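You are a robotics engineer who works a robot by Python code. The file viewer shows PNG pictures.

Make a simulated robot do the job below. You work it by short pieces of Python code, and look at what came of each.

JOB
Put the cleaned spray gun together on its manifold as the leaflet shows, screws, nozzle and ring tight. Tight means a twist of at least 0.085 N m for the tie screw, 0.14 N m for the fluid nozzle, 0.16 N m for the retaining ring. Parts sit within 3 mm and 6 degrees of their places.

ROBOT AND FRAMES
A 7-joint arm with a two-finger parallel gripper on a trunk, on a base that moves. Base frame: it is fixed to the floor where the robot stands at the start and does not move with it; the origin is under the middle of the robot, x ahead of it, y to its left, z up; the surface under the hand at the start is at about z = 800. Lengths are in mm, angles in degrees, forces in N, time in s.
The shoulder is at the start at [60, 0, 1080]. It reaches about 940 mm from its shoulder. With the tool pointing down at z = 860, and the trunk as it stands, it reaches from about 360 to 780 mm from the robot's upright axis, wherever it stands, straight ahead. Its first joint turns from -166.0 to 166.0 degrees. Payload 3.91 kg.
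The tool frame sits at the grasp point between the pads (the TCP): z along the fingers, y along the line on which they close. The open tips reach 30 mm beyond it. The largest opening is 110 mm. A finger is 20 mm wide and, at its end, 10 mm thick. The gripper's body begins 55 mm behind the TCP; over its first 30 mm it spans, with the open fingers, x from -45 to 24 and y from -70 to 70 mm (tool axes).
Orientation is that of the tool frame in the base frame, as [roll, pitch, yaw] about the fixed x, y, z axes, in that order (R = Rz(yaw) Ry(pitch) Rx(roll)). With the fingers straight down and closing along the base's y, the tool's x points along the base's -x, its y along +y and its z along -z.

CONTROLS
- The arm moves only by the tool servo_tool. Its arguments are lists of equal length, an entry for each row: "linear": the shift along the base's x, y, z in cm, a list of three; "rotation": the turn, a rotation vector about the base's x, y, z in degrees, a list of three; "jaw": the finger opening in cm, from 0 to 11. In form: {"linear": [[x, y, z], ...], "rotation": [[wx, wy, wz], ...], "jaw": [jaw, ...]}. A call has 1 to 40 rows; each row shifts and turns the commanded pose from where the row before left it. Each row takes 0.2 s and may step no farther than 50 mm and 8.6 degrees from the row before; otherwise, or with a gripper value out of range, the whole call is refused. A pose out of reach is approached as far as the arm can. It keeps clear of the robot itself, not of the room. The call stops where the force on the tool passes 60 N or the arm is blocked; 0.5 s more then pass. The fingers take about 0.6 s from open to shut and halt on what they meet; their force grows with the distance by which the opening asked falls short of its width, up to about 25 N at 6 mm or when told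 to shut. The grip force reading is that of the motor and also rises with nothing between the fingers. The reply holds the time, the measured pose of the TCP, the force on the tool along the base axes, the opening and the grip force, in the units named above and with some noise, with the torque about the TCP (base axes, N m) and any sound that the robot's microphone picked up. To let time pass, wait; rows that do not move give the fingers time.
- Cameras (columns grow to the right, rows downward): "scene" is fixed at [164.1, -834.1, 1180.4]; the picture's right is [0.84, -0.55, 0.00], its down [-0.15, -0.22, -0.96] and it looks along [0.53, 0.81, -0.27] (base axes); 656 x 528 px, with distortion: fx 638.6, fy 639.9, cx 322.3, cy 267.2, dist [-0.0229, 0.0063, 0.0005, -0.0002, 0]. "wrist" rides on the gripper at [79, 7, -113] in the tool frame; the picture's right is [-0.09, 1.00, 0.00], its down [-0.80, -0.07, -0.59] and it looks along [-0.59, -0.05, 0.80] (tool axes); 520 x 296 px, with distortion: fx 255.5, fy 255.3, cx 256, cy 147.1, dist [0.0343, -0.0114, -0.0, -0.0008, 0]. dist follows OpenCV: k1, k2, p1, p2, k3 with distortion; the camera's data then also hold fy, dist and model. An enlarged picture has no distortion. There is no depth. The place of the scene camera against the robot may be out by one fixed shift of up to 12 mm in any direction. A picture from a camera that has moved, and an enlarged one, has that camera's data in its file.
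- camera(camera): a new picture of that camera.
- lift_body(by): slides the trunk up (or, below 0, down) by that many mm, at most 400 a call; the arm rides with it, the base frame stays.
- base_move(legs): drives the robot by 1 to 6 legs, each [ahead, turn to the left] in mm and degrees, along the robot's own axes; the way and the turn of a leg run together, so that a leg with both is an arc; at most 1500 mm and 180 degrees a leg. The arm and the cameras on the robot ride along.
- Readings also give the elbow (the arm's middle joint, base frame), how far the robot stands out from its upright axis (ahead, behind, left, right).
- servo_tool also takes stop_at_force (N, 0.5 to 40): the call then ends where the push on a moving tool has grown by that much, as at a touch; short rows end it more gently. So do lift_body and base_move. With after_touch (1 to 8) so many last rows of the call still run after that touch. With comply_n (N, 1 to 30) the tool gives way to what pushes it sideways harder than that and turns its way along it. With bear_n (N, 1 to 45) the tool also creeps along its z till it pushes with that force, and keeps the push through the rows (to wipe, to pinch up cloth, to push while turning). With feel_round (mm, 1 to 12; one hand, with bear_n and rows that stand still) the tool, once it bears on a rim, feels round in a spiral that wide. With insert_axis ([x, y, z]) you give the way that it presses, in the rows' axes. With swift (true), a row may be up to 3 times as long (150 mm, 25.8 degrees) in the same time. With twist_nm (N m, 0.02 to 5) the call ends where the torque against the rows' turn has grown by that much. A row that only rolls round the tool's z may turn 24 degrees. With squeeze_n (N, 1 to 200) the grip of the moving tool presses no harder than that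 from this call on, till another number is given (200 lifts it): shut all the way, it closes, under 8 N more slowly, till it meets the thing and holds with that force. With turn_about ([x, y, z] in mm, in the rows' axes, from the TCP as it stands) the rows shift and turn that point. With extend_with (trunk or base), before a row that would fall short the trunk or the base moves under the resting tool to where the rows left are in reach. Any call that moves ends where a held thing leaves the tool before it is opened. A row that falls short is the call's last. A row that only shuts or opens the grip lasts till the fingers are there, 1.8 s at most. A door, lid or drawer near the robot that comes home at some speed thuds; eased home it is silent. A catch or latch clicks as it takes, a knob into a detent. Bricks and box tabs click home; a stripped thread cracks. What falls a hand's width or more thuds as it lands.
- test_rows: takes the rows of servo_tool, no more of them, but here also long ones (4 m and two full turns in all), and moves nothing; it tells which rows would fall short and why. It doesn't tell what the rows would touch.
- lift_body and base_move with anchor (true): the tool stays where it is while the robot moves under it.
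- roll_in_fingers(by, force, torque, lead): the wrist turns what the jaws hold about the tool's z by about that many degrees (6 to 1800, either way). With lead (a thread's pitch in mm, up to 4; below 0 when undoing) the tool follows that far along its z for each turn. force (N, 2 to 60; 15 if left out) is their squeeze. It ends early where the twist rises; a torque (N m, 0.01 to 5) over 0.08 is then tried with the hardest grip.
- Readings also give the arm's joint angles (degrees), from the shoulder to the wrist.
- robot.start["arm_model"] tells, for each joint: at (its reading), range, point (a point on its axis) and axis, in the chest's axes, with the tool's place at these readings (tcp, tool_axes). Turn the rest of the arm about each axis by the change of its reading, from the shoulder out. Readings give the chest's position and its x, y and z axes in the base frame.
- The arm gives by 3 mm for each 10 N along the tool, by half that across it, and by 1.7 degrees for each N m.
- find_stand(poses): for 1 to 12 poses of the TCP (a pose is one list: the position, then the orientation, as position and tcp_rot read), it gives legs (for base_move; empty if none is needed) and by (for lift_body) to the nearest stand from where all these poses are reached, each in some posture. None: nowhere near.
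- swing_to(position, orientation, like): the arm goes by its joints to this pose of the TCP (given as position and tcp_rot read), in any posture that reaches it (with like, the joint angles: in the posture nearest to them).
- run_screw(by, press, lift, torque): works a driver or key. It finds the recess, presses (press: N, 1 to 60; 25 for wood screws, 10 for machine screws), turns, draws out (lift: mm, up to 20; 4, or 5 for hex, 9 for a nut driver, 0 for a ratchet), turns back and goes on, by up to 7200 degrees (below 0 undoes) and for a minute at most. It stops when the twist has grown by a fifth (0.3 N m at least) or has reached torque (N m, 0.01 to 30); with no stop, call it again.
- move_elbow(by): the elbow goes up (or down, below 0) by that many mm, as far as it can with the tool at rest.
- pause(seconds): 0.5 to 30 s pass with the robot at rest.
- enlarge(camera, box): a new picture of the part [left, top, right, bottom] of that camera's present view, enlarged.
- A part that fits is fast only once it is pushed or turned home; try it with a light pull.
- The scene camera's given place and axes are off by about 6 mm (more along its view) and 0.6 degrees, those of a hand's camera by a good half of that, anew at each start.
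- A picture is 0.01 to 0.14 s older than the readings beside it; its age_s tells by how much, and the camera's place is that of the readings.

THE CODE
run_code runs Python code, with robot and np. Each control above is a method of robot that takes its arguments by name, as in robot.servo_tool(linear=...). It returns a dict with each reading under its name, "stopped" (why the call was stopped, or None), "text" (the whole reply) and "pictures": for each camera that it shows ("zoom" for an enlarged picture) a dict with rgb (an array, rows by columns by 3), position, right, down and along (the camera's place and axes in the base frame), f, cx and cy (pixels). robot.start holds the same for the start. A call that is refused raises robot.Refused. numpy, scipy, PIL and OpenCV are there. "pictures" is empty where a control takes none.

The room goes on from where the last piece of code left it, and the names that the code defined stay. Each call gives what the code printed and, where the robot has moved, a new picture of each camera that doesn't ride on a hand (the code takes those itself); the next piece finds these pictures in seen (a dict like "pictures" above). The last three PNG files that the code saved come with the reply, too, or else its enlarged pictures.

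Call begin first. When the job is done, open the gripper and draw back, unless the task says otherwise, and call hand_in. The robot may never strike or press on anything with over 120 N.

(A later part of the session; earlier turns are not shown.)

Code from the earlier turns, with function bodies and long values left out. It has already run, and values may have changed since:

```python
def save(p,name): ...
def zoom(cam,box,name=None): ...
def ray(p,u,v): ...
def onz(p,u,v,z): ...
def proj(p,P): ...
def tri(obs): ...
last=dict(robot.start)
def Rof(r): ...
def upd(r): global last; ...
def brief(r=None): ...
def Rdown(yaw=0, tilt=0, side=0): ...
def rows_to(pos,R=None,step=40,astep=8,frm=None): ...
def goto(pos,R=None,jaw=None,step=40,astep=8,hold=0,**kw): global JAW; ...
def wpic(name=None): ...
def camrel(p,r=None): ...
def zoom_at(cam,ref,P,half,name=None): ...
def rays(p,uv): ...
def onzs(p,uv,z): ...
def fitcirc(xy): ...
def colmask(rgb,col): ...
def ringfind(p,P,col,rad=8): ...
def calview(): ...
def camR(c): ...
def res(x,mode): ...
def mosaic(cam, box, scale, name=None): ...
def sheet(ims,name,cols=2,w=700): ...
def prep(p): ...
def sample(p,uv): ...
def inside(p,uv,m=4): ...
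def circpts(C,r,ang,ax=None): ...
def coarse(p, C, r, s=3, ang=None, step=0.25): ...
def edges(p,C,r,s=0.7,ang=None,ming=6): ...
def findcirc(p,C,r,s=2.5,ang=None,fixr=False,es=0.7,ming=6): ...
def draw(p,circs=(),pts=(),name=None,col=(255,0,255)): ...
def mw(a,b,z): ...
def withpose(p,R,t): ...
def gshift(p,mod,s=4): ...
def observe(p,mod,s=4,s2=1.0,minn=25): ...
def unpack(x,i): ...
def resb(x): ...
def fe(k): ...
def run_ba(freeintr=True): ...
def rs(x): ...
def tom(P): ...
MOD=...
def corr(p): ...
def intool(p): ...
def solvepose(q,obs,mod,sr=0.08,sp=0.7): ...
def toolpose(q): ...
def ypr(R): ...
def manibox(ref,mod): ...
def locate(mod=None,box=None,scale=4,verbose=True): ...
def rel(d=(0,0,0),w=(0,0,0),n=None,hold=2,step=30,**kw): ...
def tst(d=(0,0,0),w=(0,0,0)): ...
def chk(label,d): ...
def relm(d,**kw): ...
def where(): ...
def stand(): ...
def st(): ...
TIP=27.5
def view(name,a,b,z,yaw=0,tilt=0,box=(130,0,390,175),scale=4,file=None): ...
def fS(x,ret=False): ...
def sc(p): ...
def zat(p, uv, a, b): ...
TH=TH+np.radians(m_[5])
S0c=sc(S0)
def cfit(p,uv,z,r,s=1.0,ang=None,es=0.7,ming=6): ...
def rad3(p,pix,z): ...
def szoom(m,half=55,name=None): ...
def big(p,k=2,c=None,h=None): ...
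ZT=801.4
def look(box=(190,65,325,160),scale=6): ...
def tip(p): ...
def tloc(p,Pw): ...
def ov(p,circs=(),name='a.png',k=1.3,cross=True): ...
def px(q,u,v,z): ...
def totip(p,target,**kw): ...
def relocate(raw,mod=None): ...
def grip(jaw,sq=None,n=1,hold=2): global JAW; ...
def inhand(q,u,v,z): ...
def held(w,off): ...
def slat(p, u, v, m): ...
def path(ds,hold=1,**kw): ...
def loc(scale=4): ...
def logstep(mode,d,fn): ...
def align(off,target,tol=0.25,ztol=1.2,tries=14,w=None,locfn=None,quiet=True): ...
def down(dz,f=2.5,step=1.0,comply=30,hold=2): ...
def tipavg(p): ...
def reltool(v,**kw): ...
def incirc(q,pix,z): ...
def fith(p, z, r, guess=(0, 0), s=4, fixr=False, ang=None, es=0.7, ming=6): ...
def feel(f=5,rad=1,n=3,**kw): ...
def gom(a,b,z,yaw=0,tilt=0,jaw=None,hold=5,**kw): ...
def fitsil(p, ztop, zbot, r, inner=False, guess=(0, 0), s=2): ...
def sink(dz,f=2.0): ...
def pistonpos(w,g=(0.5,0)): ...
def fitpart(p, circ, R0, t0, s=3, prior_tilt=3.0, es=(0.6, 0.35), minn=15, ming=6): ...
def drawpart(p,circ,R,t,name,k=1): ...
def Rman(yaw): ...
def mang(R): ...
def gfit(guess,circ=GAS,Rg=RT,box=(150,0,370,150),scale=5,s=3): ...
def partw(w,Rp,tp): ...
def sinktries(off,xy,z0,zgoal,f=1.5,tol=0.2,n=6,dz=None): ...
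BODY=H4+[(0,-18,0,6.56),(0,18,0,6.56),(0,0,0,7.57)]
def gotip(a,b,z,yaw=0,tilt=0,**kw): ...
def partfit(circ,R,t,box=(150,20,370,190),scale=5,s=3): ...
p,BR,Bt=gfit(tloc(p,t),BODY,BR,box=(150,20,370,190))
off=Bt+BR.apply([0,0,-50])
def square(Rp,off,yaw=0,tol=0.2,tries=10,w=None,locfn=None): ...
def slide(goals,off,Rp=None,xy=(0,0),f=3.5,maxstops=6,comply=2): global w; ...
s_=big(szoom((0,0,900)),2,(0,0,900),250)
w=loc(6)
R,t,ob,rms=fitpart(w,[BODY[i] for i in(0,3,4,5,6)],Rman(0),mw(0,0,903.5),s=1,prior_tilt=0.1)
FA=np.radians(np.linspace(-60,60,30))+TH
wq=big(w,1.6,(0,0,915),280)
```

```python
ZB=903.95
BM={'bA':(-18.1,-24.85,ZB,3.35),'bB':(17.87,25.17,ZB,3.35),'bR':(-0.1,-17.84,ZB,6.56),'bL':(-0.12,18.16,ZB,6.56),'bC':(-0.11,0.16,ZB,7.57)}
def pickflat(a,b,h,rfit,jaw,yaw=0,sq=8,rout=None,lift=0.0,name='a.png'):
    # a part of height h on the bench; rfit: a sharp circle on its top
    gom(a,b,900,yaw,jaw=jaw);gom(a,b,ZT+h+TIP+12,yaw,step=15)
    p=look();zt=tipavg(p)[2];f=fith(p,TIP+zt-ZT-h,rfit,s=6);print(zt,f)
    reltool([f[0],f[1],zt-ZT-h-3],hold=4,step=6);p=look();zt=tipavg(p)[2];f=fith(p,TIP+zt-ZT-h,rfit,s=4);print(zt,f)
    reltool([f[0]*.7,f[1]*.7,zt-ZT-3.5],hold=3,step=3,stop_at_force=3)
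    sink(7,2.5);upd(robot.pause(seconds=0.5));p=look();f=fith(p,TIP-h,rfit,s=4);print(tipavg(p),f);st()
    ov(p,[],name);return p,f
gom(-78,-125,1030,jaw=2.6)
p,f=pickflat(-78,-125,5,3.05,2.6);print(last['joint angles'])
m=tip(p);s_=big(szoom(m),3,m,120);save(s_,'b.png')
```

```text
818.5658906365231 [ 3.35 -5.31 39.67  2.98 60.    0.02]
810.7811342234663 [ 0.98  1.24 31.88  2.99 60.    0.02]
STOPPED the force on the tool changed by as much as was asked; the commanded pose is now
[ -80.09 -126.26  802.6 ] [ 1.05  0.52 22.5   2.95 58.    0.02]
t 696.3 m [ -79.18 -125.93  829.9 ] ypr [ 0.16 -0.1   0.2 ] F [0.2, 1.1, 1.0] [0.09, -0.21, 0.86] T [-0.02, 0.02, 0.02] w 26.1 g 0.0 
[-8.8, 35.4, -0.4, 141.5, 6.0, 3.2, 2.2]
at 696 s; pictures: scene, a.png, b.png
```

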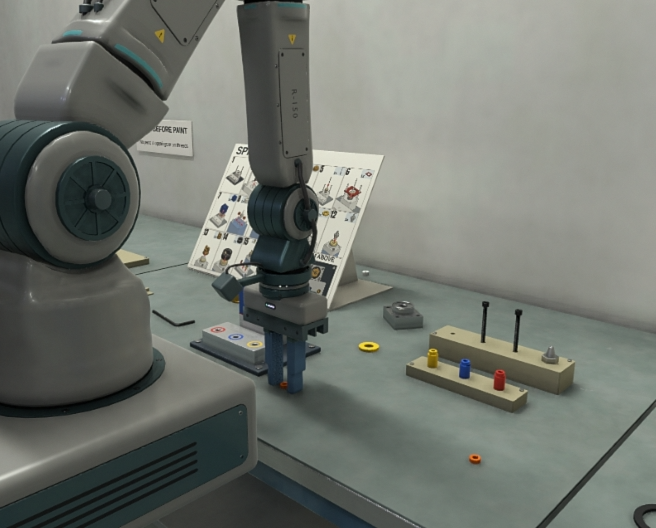

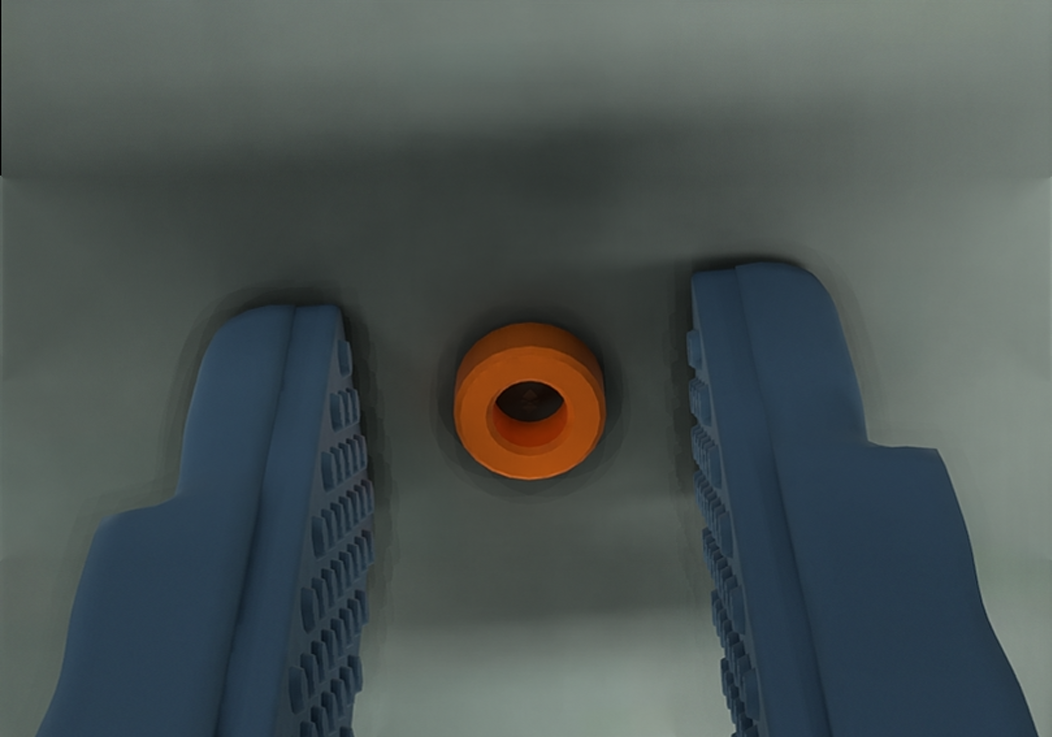

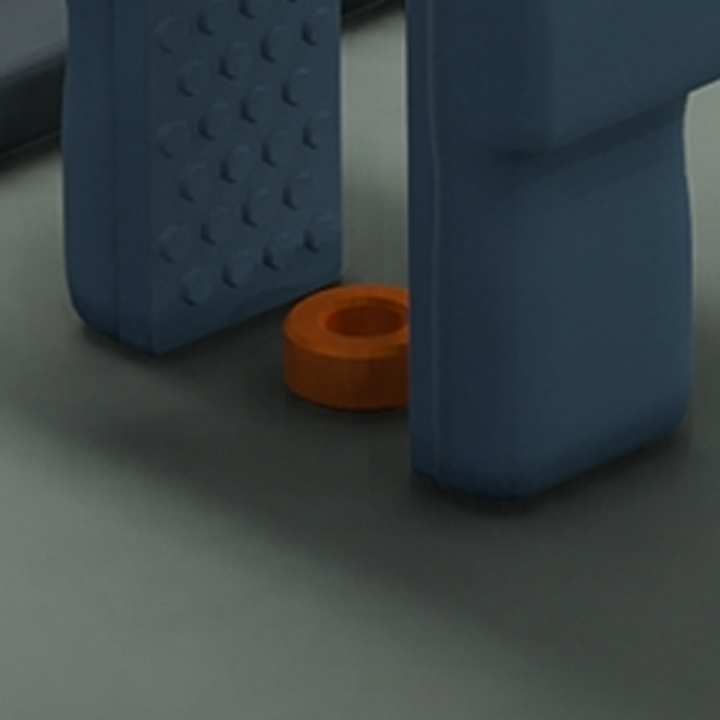

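```python
upd(robot.lift_body(by=2));upd(robot.pause(seconds=0.5));grip(0,7,hold=6);st()
relm((0,0,15),step=4,hold=3);p=look();print(fith(p,TIP-3.2,3.0,s=3));
def sideview(name='b.png',h=140,k=3,dz=0,at=(-20,-230,1205),yaw=41):
    gom(*at,yaw);p=look((212,89,299,138));m=tip(p)+[0,0,dz];s_=big(szoom(m),k,m,h);save(s_,name);return s_,p
gom(-60,-150,1000);s_,p=sideview();st();q=ov(look(),[])
```

```text
t 700.1 m [ -81.05 -127.22  831.2 ] ypr [ 0.16 -0.1   0.2 ] F [-0.1, 0.3, 0.0] [0.11, 0.0, -0.12] T [-0.02, -0.01, -0.01] w 11.3 g 8.9 
[ 0.27 -0.08 24.3   2.99 57.    0.07]
t 705.8 m [ -22.96 -226.46 1200.7 ] ypr [40.76  0.2  -0.1 ] F [0.0, -0.8, 0.2] [0.03, 0.04, 0.37] T [0.03, -0.05, -0.03] w 11.2 g 8.7
at 706 s; pictures: scene, b.png, a.png
```

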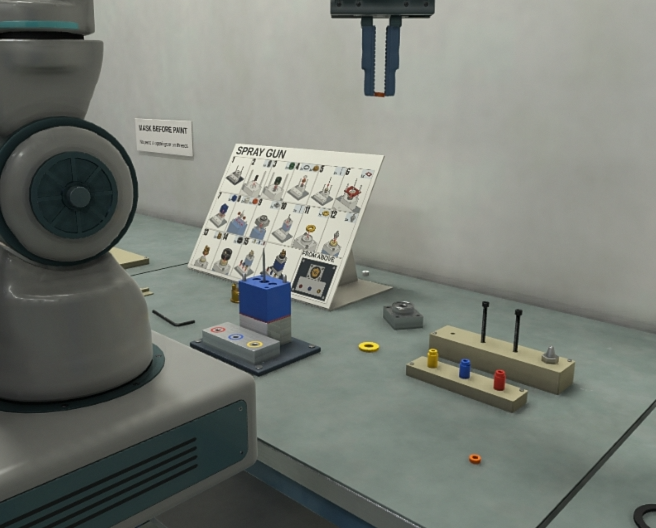

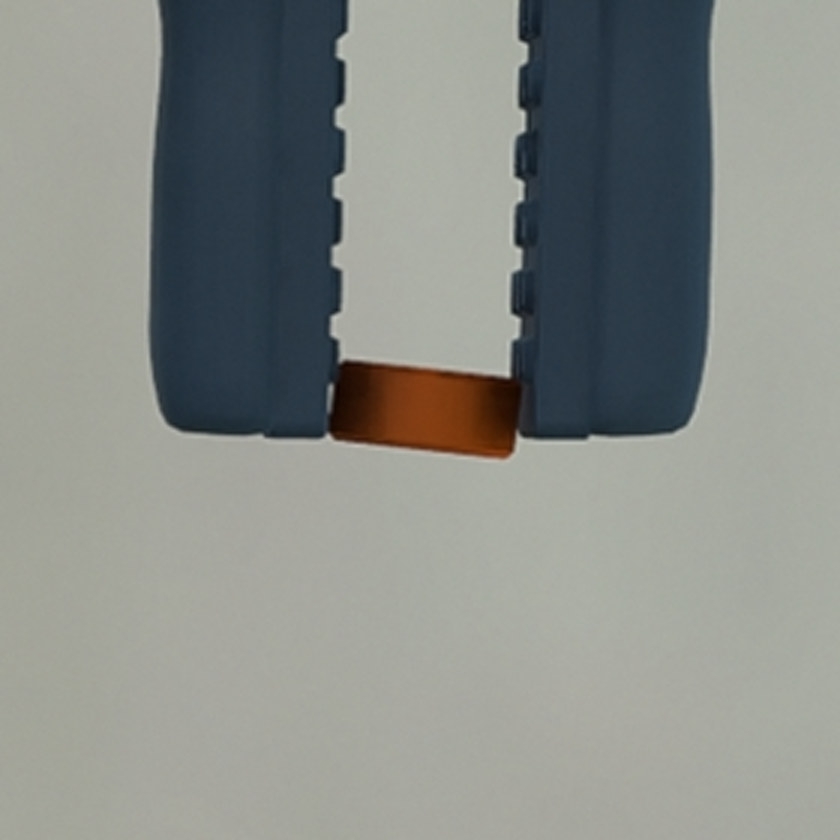

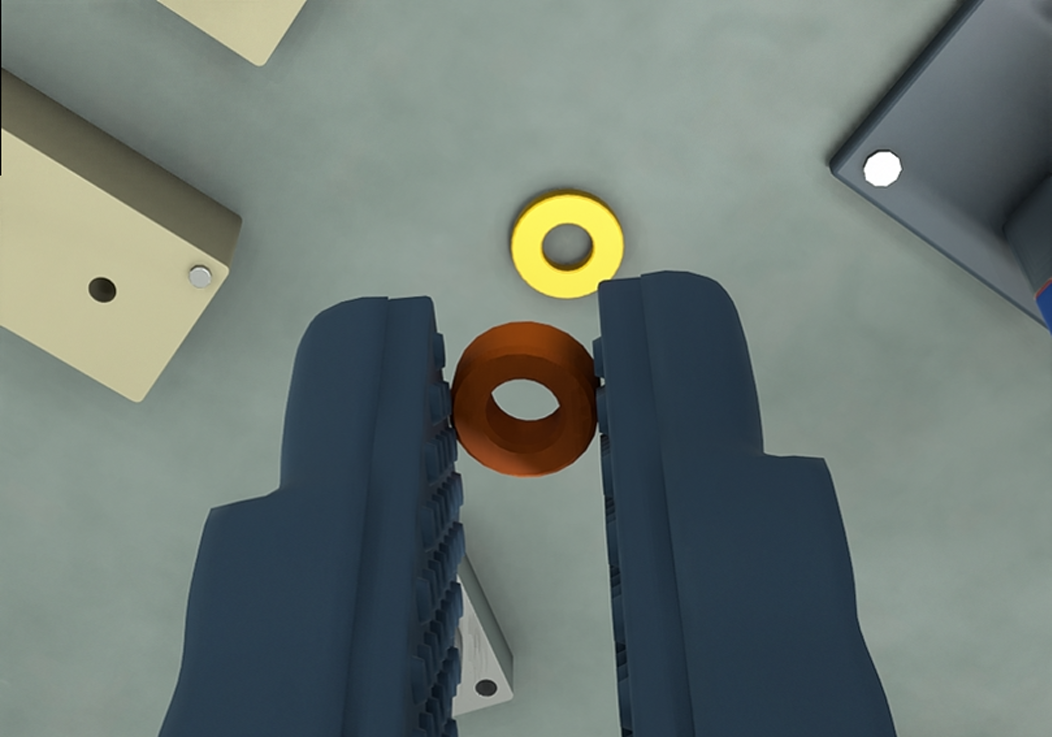

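```python
def locate(mod=None,box=None,scale=4,verbose=True):
    mod=mod or MOD
    ref=wpic() if box is None else None
    p=mosaic('wrist',box or manibox(ref,mod),scale);q=corr(p)
    obs=observe(q,mod)
    for it in range(4):
        w,e,rms=solvepose(q,obs,mod)
        bad={k:np.sqrt(((np.linalg.norm(onzs(w,uv,mod[k][2])[:,:2]-mw(*mod[k][:3])[:2],axis=1)-mod[k][3])**2).mean()) for k,uv in obs.items()}
        if len(bad)<3 or max(bad.values())<0.24: break
        obs.pop(max(bad,key=bad.get))
    P,R=toolpose(w)
    if verbose: print('loc',tom(P),ypr(R),'e',e,'rms %.2f'%rms,list(obs))
    w['obs']=obs;w['raw']=p;w['e']=e;w['rms']=rms
    return w
hh=fitsil(look(),23.75,27.95,6.0);print(hh)
off=np.array([hh[0],0.4,28.35])
MOD2={k:v for k,v in MOD.items() if k[0]!='h'};LMOD={**MOD2,**BM};LMOD.pop('bL');LBOX=(160,0,360,150)
gom(-20,-100,1100,-10);gom(0,18,1030,-57);w=loc();print(list(w['obs']),held(w,off),w['e'])
relm(np.array([-0.1,18.16,962])-held(w,off),hold=4,step=15);w=loc();print(list(w['obs']),held(w,off),w['e'])
relm(np.array([-0.1,18.16,920])-held(w,off),hold=4,step=6,stop_at_force=2.5);w=loc(6);print(list(w['obs']),held(w,off),w['e'],w['rms'])
m=held(w,off);ov(w,[(-0.12,18.16,ZB,6.56),(m[0],m[1],m[2],6)],'a.png',k=1);
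```

```text
[ 0.5   0.15  5.89  0.04 40.   40.  ]
['yo', 'bo', 'yi', 'bi', 'rv1', 'rv4', 'bA', 'bB', 'bR', 'bC'] [   1.52   16.17 1002.14] [-0.01 -0.05  0.03 -0.16  0.1  -0.61]
['yo', 'bo', 'ro', 'yi', 'bi', 'ri', 'rv1', 'rv4', 'bA', 'bB', 'bC'] [  0.62  19.04 961.89] [ 0.03 -0.01  0.06  0.58 -1.29 -1.07]
['yo', 'bo', 'ro', 'yi', 'bi', 'ri', 'rv4', 'bA', 'bB'] [  0.26  18.26 918.57] [ 0.03 -0.02 -0.08  1.1  -1.31 -0.98] 0.04854558427731156
at 715 s; pictures: scene, a.png
```

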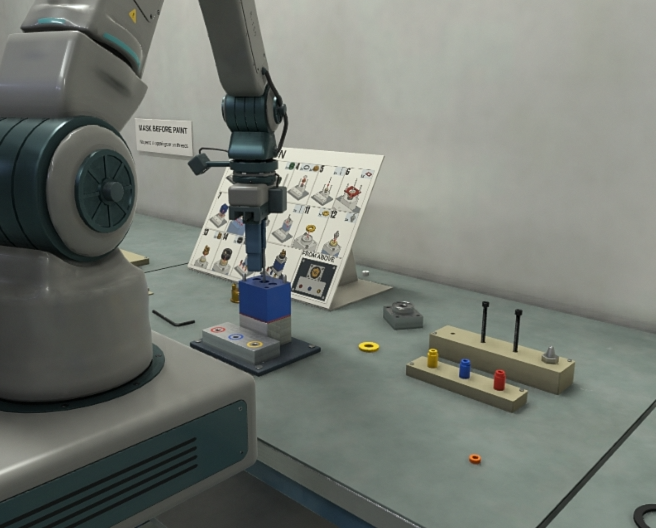

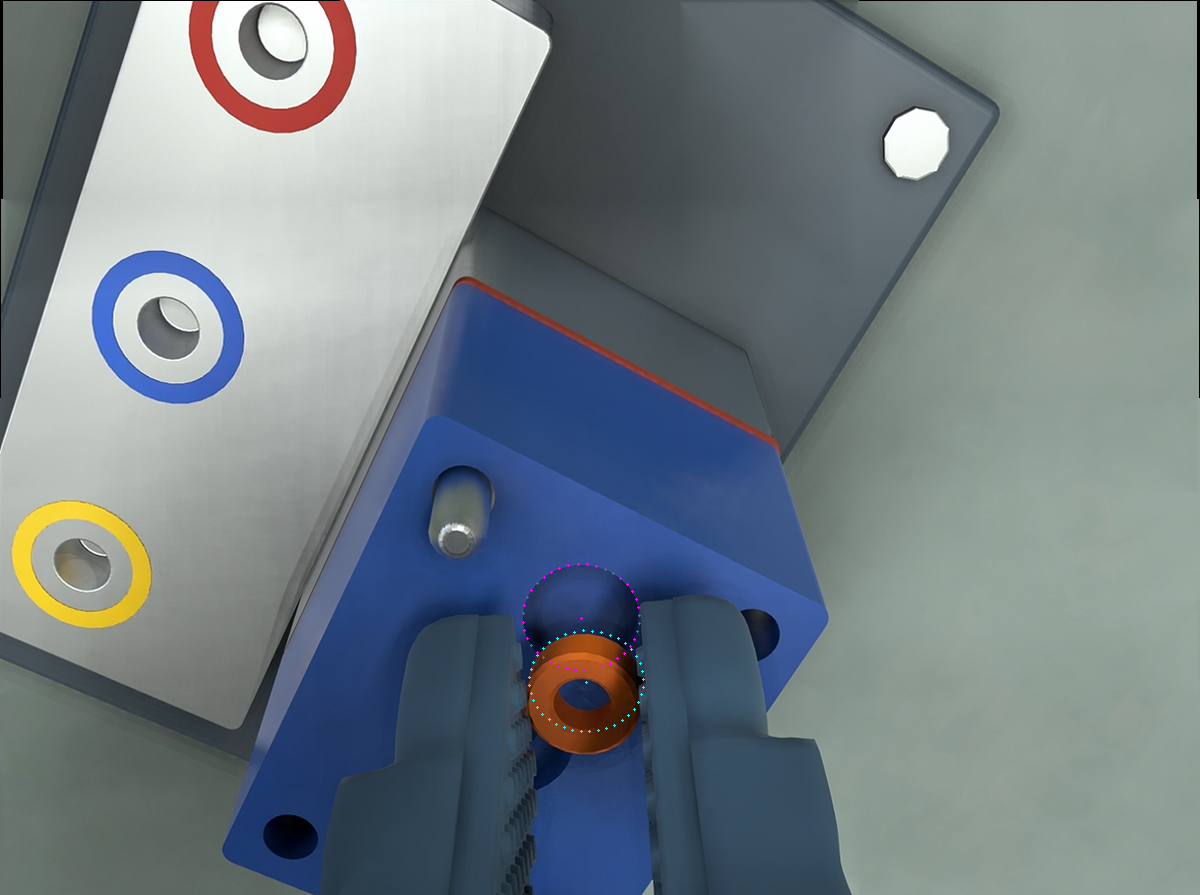

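```python
relm(np.array([-0.12,18.16,909])-held(w,off),hold=3,step=3,stop_at_force=2.5)
w=align(off,(-0.12,18.16,906),tol=0.22,ztol=0.8,tries=25)
sink(5,2);w=loc(6);m=held(w,off);print(m,tip(w));st()
ov(big(w,2.5,(0,18,ZB),130),[(-0.12,18.16,ZB,6.56),(m[0],m[1],m[2],6)],'a.png',k=1);
s_=big(szoom((0,18,908)),3,(0,18,908),120);save(s_,'b.png')
```

```text
aligned after 25 err [-0.41  0.17 -0.3 ] feat 8
STOPPED the force on the tool changed by as much as was asked; the commanded pose is now
[  0.41  18.53 902.83] [  0.35  17.89 903.68]
t 740.5 m [ -0.26  19.18 931.2 ] ypr [-56.84  -0.1    0.2 ] F [0.6, 1.0, 0.2]  T [0.01, 0.01, -0.02] w 11.2 g 8.4 the force on the tool changed by as much as was asked; the commanded pose is now the measured one
at 741 s; pictures: scene, a.png, b.png
```

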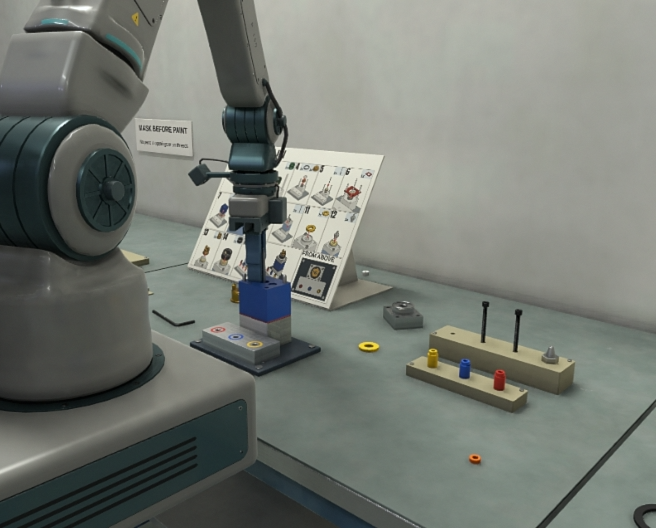

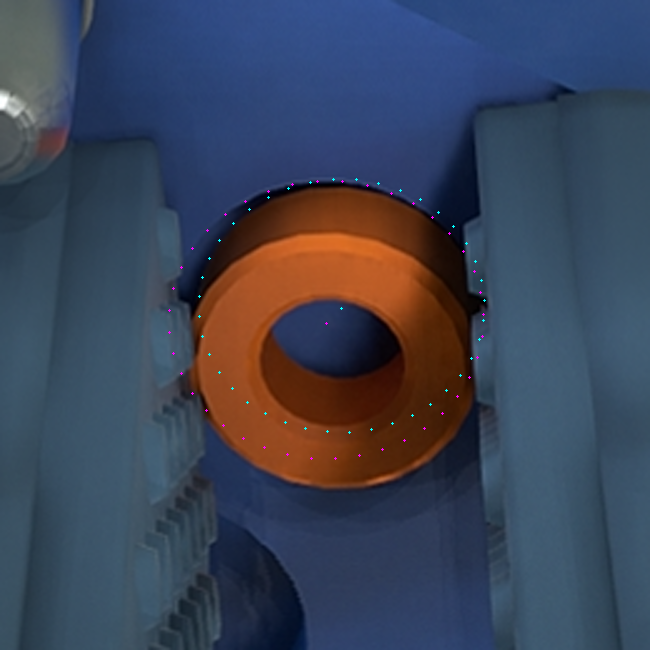

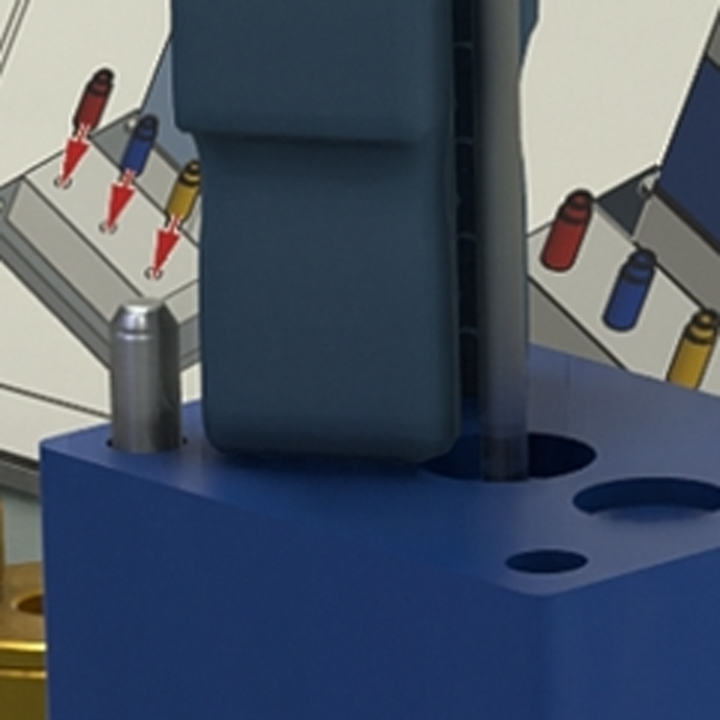

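```python
def ease(off,target,tol=0.3,n=10,jog=1.0,w=None,g=0.6):
    w=w or loc()
    for i in range(n):
        e=np.array(target,float)-held(w,off)
        if np.hypot(*e[:2])<tol and e[2]>-0.7: break
        path([(e[0]*g,e[1]*g,jog),(0,0,np.clip(e[2],-1,1)*0.6-jog)],hold=2);w=loc();print('  ',held(w,off),last['mean force'])
    return w
off=np.array([0.45,0.25,28.35])
w=ease(off,(-0.12,18.16,902.9),w=w)
w=loc(6);m=held(w,off);ov(big(w,2.5,(0,18,ZB),130),[(-0.12,18.16,ZB,6.56),(m[0],m[1],m[2],6)],'a.png',k=1);
```

```text
[  0.52  17.16 902.97] [0.2, -0.03, 0.5]
   [  0.13  18.86 902.93] [-0.25, -0.16, 0.93]
   [  0.21  17.89 902.91] [-0.27, 0.12, 0.52]
   [  0.24  18.04 902.93] [0.03, -0.08, 0.65]
   [ -0.39  18.85 902.94] [0.18, -0.11, 0.66]
   [ -0.94  18.32 902.93] [0.61, -0.27, 0.25]
   [  0.28  18.03 902.9 ] [-0.45, -0.37, 0.91]
   [  0.21  18.24 902.89] [-0.2, 0.62, 0.33]
   [ -0.48  17.78 902.92] [-0.13, -0.11, 0.52]
   [ -0.45  18.01 903.06] [-0.31, -0.38, -0.26]
at 750 s; pictures: scene, a.png
```

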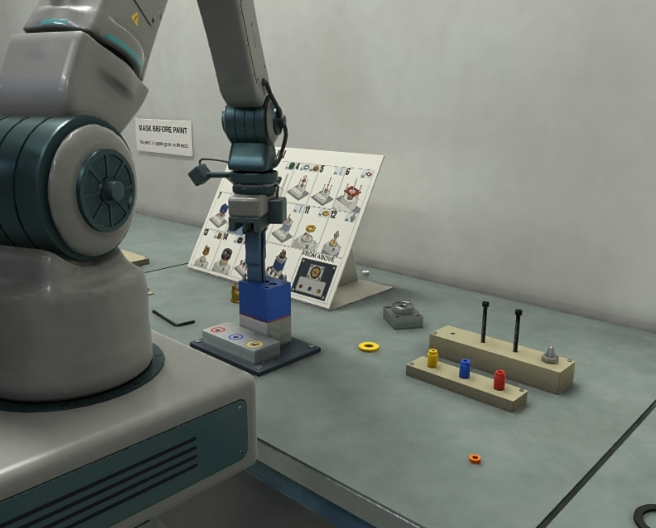

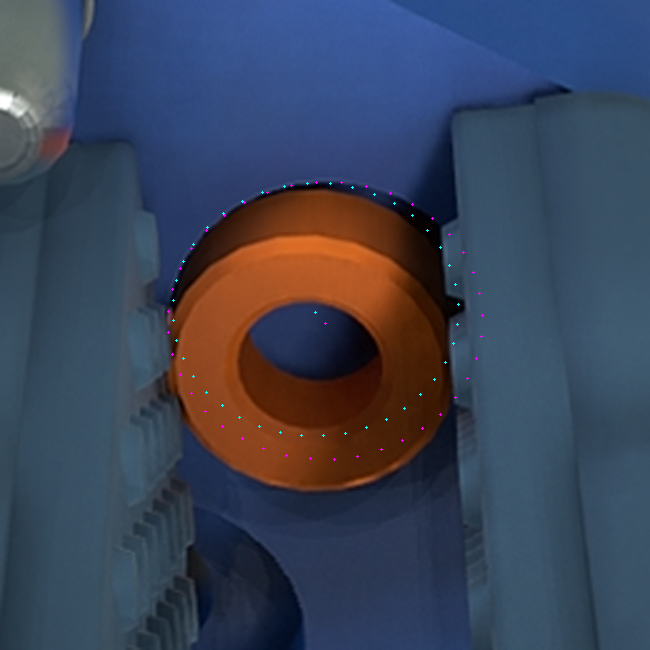

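```python
grip(1.7,hold=4);relm((0,0,20),step=4,stop_at_force=4);relm((0,0,55),step=12,hold=4)
w=loc(6);ov(big(w,2.5,(0,10,ZB),150),[(-0.12,18.16,ZB,6.56),(-0.12,18.16,ZB+2.5,3)],'a.png',k=1);
s_=big(szoom((0,10,908)),3,(0,10,908),120);save(s_,'b.png')
```

```text
at 754 s; pictures: scene, a.png, b.png
```

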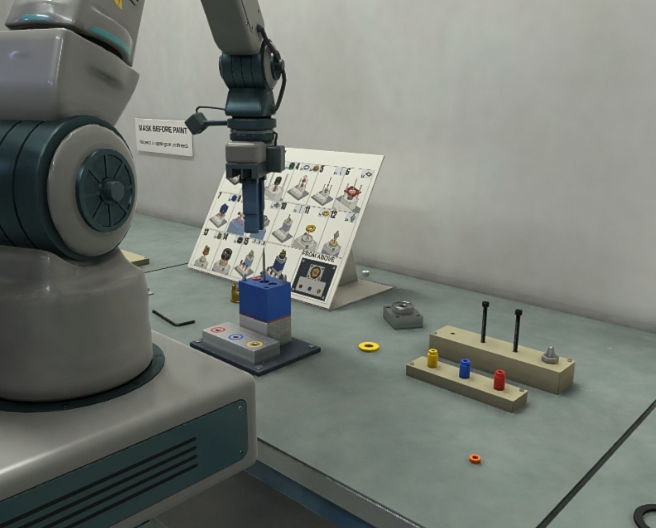

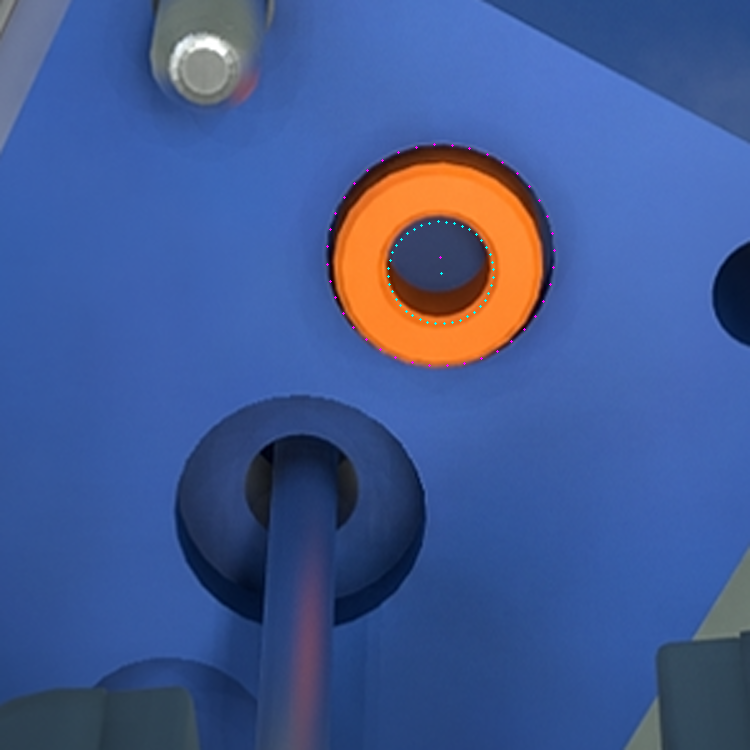

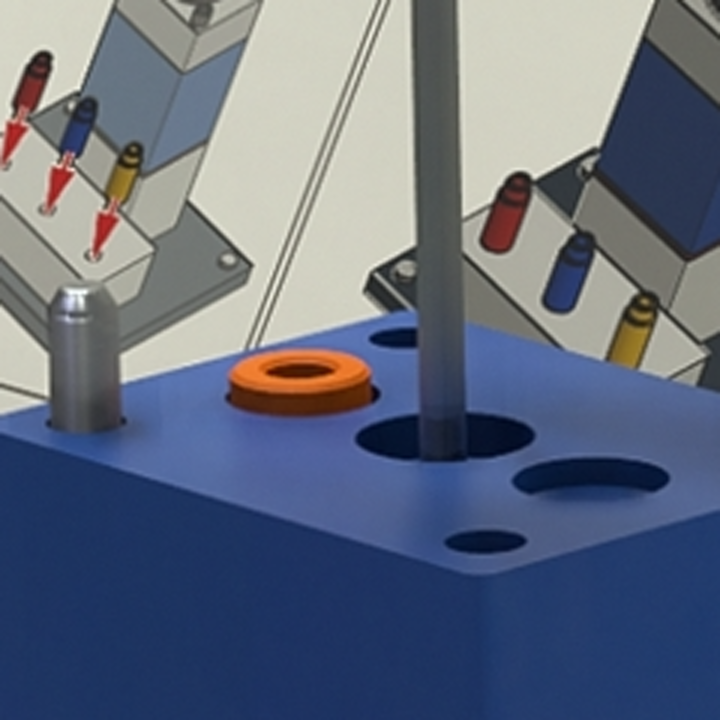

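```python
gom(0,0,1040,-30);gom(-65,-400,1000,0,jaw=2.4)
p,f=pickflat(-64.8,-400.6,5,3.0,2.4)
for i in range(4):
    if abs(f[1])<0.4 and abs(f[0])<1.5: break
    reltool([f[0]*.7,f[1]*.7,-2],hold=2);sink(5,2.5);upd(robot.pause(seconds=0.5));p=look();f=fith(p,TIP-5,3.0,s=4);print(f,last['mean force'])
upd(robot.lift_body(by=2.3));upd(robot.pause(seconds=0.5));p=look();print(fith(p,TIP-3,3.0,s=3));grip(0,7,hold=6);st()
relm((0,0,15),step=4,hold=3);p=look();print(fith(p,TIP-3.2,3.0,s=3));
gom(-50,-350,1000);s_,p=sideview();st();q=ov(look(),[])
```

```text
819.4610378613075 [ 0.53  0.48 40.56  2.97 60.    0.02]
808.8565392606781 [ 1.38 -0.05 29.96  2.97 60.    0.02]
STOPPED the force on the tool changed by as much as was asked; the commanded pose is now
[ -64.68 -400.84  801.94] [ 1.17  0.77 22.5   2.95 60.    0.02]
t 767.3 m [ -65.11 -400.12  830.  ] ypr [0.16 0.1  0.  ] F [0.2, -0.7, 0.8] [0.09, 0.06, 0.96] T [-0.02, -0.01, -0.05] w 24.5 g 0.1 
STOPPED the force on the tool changed by as much as was asked; the commanded pose is now
[ 0.47  0.08 22.5   2.96 60.    0.02] [0.23, -0.38, 0.45]
[ 0.44  0.09 24.5   2.96 60.    0.02]
t 773.1 m [ -65.64 -400.61  832.7 ] ypr [0.26 0.1  0.  ] F [-0.8, 0.7, -0.6] [0.01, 0.05, 0.09] T [0.02, 0.0, 0.01] w 10.9 g 12.7 
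[ 0.97  0.22 24.3   2.95 40.    0.02]
t 779.0 m [ -21.61 -228.54 1208.6 ] ypr [40.76  0.1   0.3 ] F [0.3, -0.5, -0.3] [0.12, 0.13, 0.23] T [0.01, 0.03, 0.01] w 10.9 g 12.5
at 779 s; pictures: scene, b.png, a.png
```

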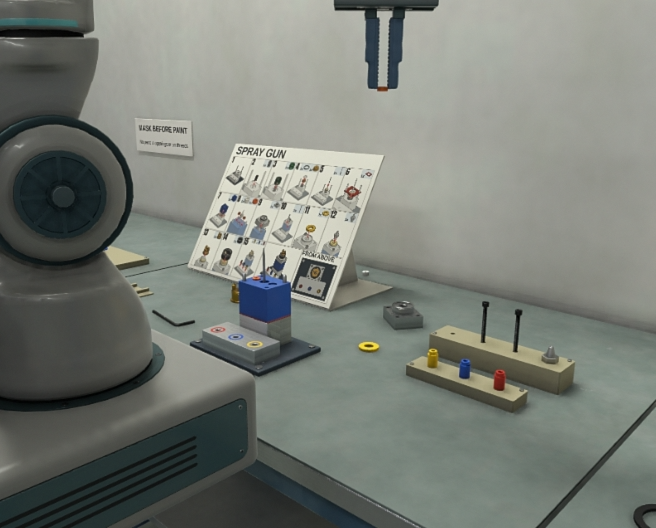

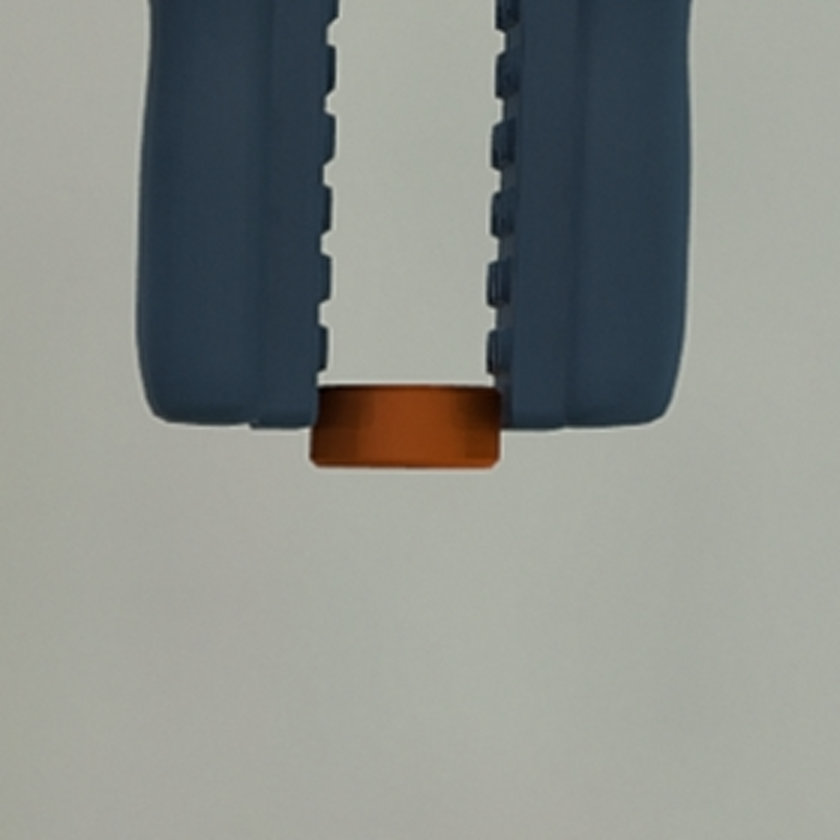

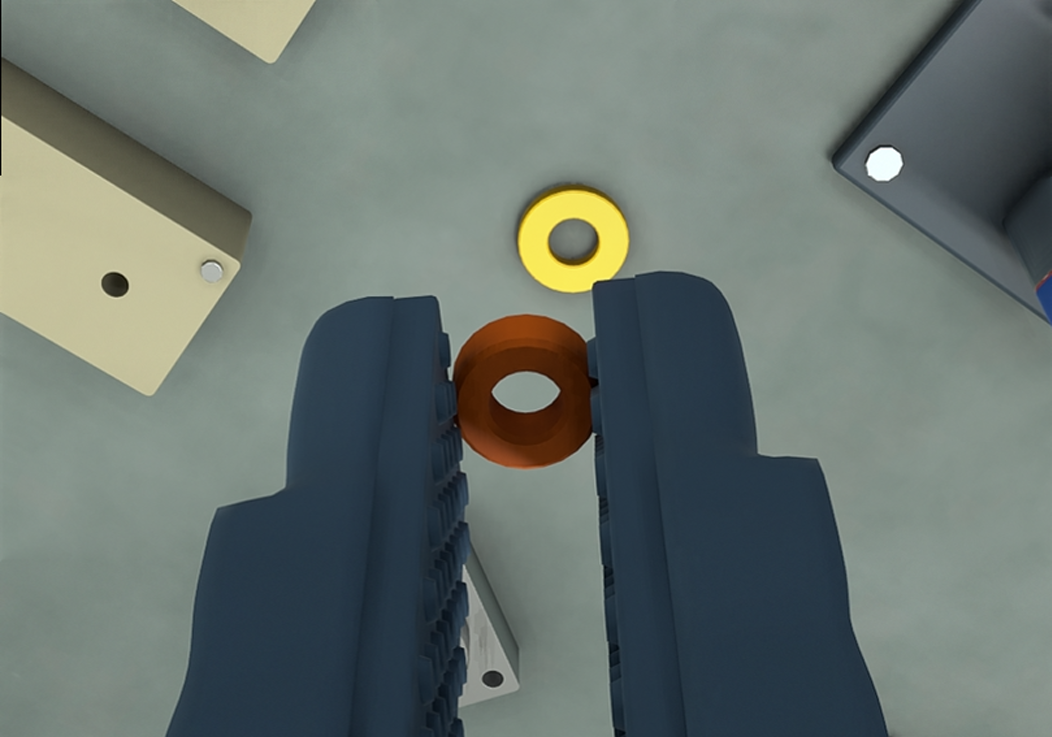

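```python
hh=fitsil(look(),25.4,29.6,6.0);print(hh)
off=np.array([hh[0],hh[1],30.0]);TG=(-0.1,-17.84)
LMOD={**MOD2,**BM};LMOD.pop('bL');LMOD.pop('bR');LMOD['sL']=(-0.2,18.2,ZB+2.2,3.0);LMOD.pop('sL')
gom(-20,-100,1100,-10);gom(0,-18,1030,-57);w=loc();print(list(w['obs']),held(w,off),w['e'])
relm(np.array([*TG,962])-held(w,off),hold=4,step=15);w=align(off,(*TG,962),tol=1,ztol=3)
relm(np.array([*TG,919])-held(w,off),hold=4,step=6,stop_at_force=2.5);w=loc();print(list(w['obs']),held(w,off),w['e'],w['rms'])
relm(np.array([*TG,909])-held(w,off),hold=3,step=3,stop_at_force=2.5)
w=align(off,(*TG,906),tol=0.28,ztol=0.9,tries=25)
sink(6,2);w=loc(6);m=held(w,off);print(m,tip(w));st()
ov(big(w,2.5,(0,-18,ZB),130),[(*TG,ZB,6.56),(m[0],m[1],m[2],6)],'a.png',k=1);
```

```text
[ 0.28  0.15  5.9   0.03 39.   38.  ]
['yo', 'bo', 'yi', 'bi', 'rv1', 'rv3', 'bA', 'bB', 'bC'] [ -0.38 -17.51 997.53] [-0.03 -0.01  0.04  0.48 -0.13 -0.29]
aligned after 0 err [ 0.02 -0.44 -0.17] feat 9
['yo', 'bo', 'yi', 'bi', 'rv1', 'bA', 'bB', 'bC'] [ -0.09 -17.87 918.77] [-0.06 -0.04 -0.03 -0.16  0.04 -0.04] 0.04693200097404752
aligned after 22 err [-0.22  0.01 -0.16] feat 7
STOPPED the force on the tool changed by as much as was asked; the commanded pose is now
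[  0.39 -17.45 901.5 ] [  0.42 -17.77 904.  ]
t 811.0 m [ -0.16 -17.91 930.5 ] ypr [-57.14   0.1    0.1 ] F [0.7, -0.5, 0.0]  T [0.0, 0.03, 0.0] w 10.9 g 12.6 the force on the tool changed by as much as was asked; the commanded pose is now the measured one
at 811 s; pictures: scene, a.png
```

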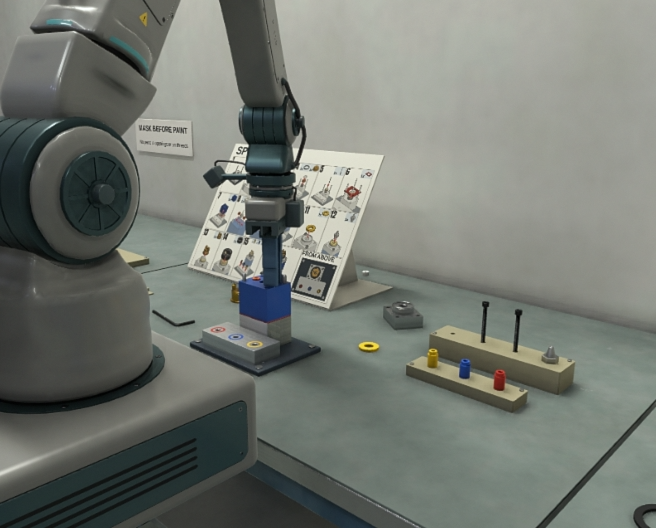

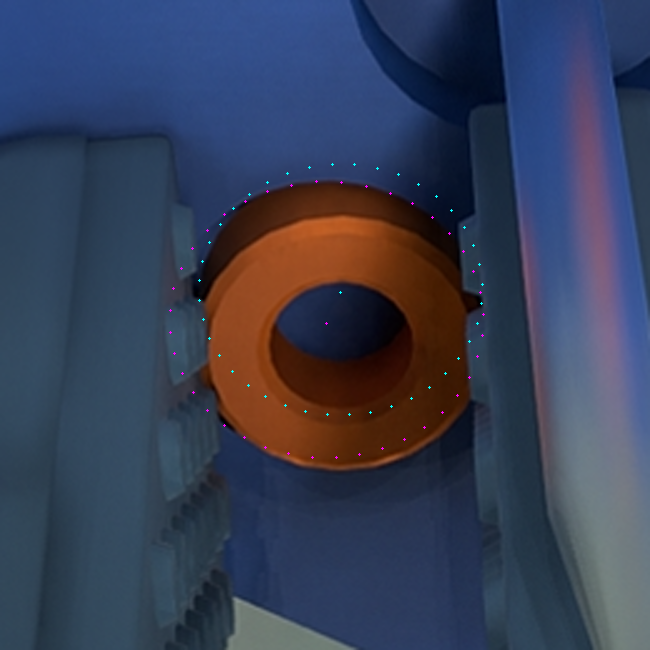

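```python
grip(1.7,hold=4);relm((0,0,20),step=4,stop_at_force=4);relm((0,0,55),step=12,hold=4)
s_=big(szoom((0,0,908)),3,(0,0,908),130);save(s_,'b.png')
gom(0,0,1150,0,jaw=11);gom(120,40,1200,10,15);LF1=corr(wpic('a.png'))
gom(260,-40,1190,40,15);st();LF2=corr(wpic('c.png'));print(last['joint angles'])
```

```text
t 822.3 m [ 260.05  -40.77 1188.6 ] ypr [39.86 15.    0.2 ] F [-0.9, 0.1, -0.6] [0.22, -0.18, 0.08] T [-0.02, -0.01, 0.01] w 110.1 g 0.1 
[5.8, 39.7, 30.6, 57.4, -13.4, 73.2, -21.5]
at 822 s; pictures: scene, b.png, a.png, c.png
```

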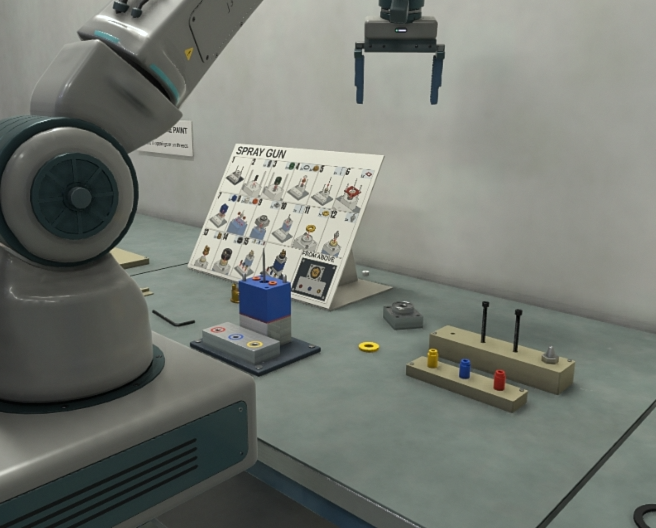

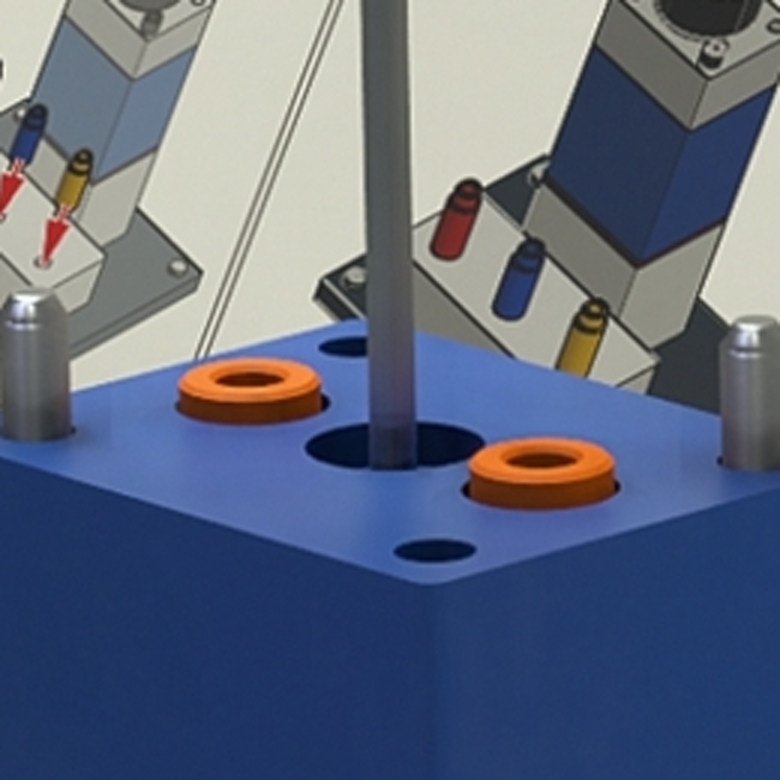

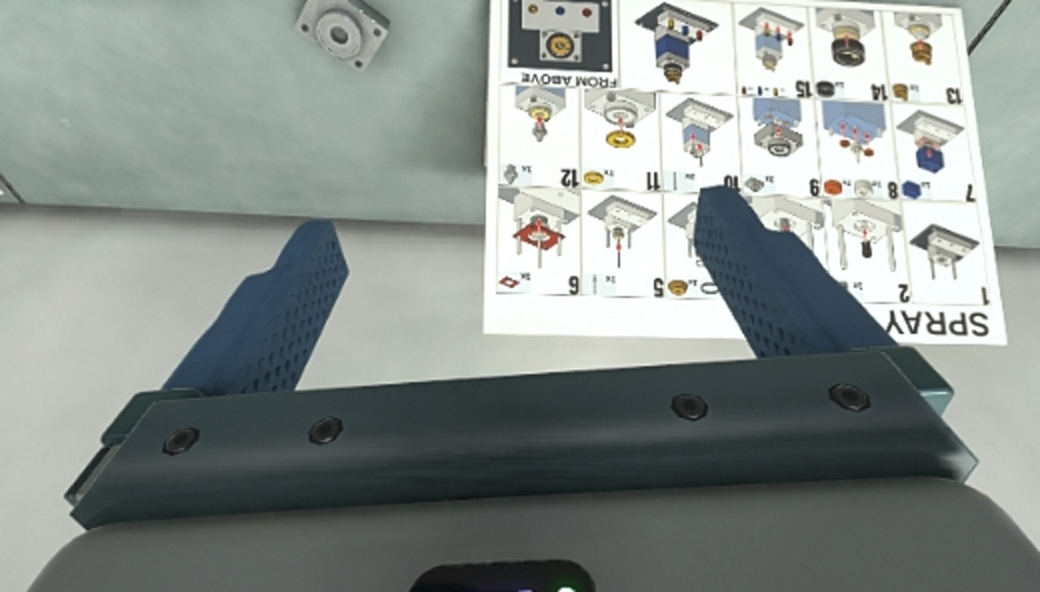

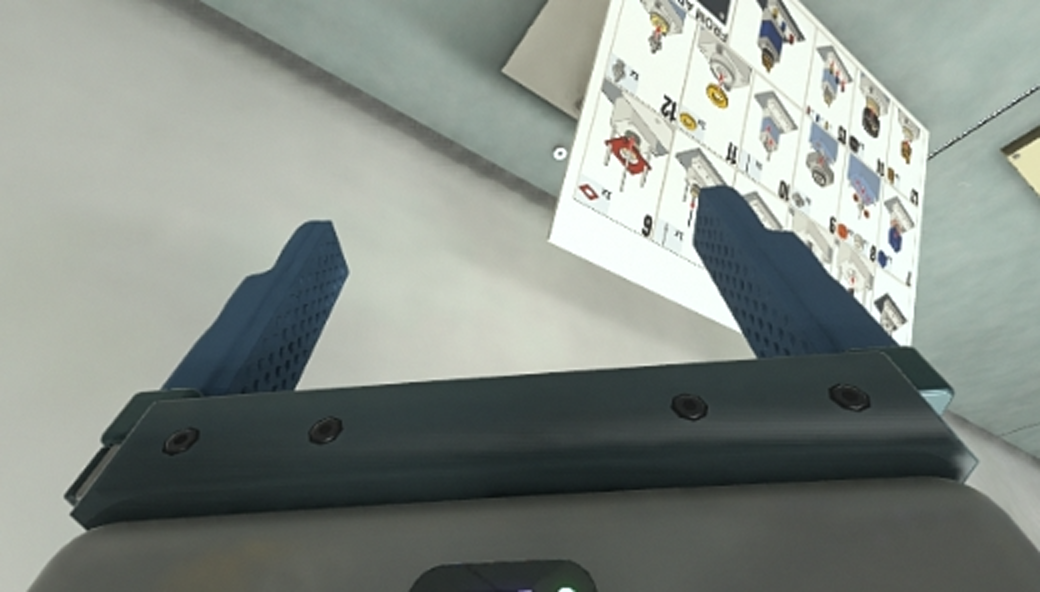

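```python
def T(*ob):
    P,e=tri(list(ob));return tom(P),e
print('top right',T((S0c,384.5,154.5),(LF1,242,166),(LF2,274.3,120.5)))
print('top left',T((S0c,236,143.5),(LF1,503.5,172)))
print('bottom left',T((S0c,188,266),(LF1,481,4.5),(LF2,464,65)))
print('bottom right',tom(onz(S0c,330,308,804)))
print('foot back',T((S0c,393,288),(LF2,251,35.5)))
print('white',T((S0c,366,271.5),(LF2,279.5,76.5)))
print('bench back',tom(onz(LF1,100,105.5,ZT)),tom(onz(LF1,240,112,ZT)),tom(onz(LF2,276,99,ZT)),tom(onz(LF2,103,2,ZT)))
zoom('scene',[300,220,420,316],'a.png');zoom('wrist',[230,0,340,130],'b.png');
print(robot.start['arm_model'])
```

```text
top right (array([ 334.82,   39.6 , 1067.39]), [0.9, 1.21, 0.56])
top left (array([ 329.  ,  459.68, 1066.88]), [0.42, 0.42])
bottom left (array([178.8 , 455.37, 809.37]), [0.73, 1.39, 1.06])
bottom right [194.54  44.18 804.  ]
foot back (array([377.55,  41.47, 801.87]), [0.16, 0.16])
white (array([415.96, 142.43, 809.05]), [0.22, 0.22])
bench back [ 471.42 -304.08  801.4 ] [470.75  37.91 801.4 ] [474.92 179.64 801.4 ] [ 470.57 -198.62  801.4 ]
{'at': [2.41, -4.46, 8.49, 113.14, 0.69, 71.27, 5.84], 'range': [[-164.0, 164.0], [-84.0, 118.0], [-147.0, 147.0], [2.0, 147.0], [-164.0, 164.0], [-115.0, 115.0], [-172.0, 172.0]], 'point': [[60.0, -0.1, -159.9], [60.0, -0.1, 0.1], [51.1, 0.3, 113.7], [67.9, 5.1, 381.8], [185.5, 17.6, 381.7], [409.7, 40.5, 305.3], [409.7, 40.5, 235.3]], 'axis': [[0.0, 0.0001, -1.0], [0.042, 0.9991, 0.0001], [-0.0777, 0.0032, 0.997], [-0.1055, 0.9944, -0.0114], [0.9422, 0.0963, -0.321], [-0.1016, 0.9948, 0.0001], [0.0, 0.0001, -1.0]], 'slides': [False, False, False, False, False, False, False], 'tcp': [409.7, 40.5, 100.3], 'tool_axes': [[-1.0, 0.0001, 0.0], [0.0001, 1.0, 0.0001], [0.0, 0.0001, -1.0]]}
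at 822 s; pictures: a.png, b.png
```

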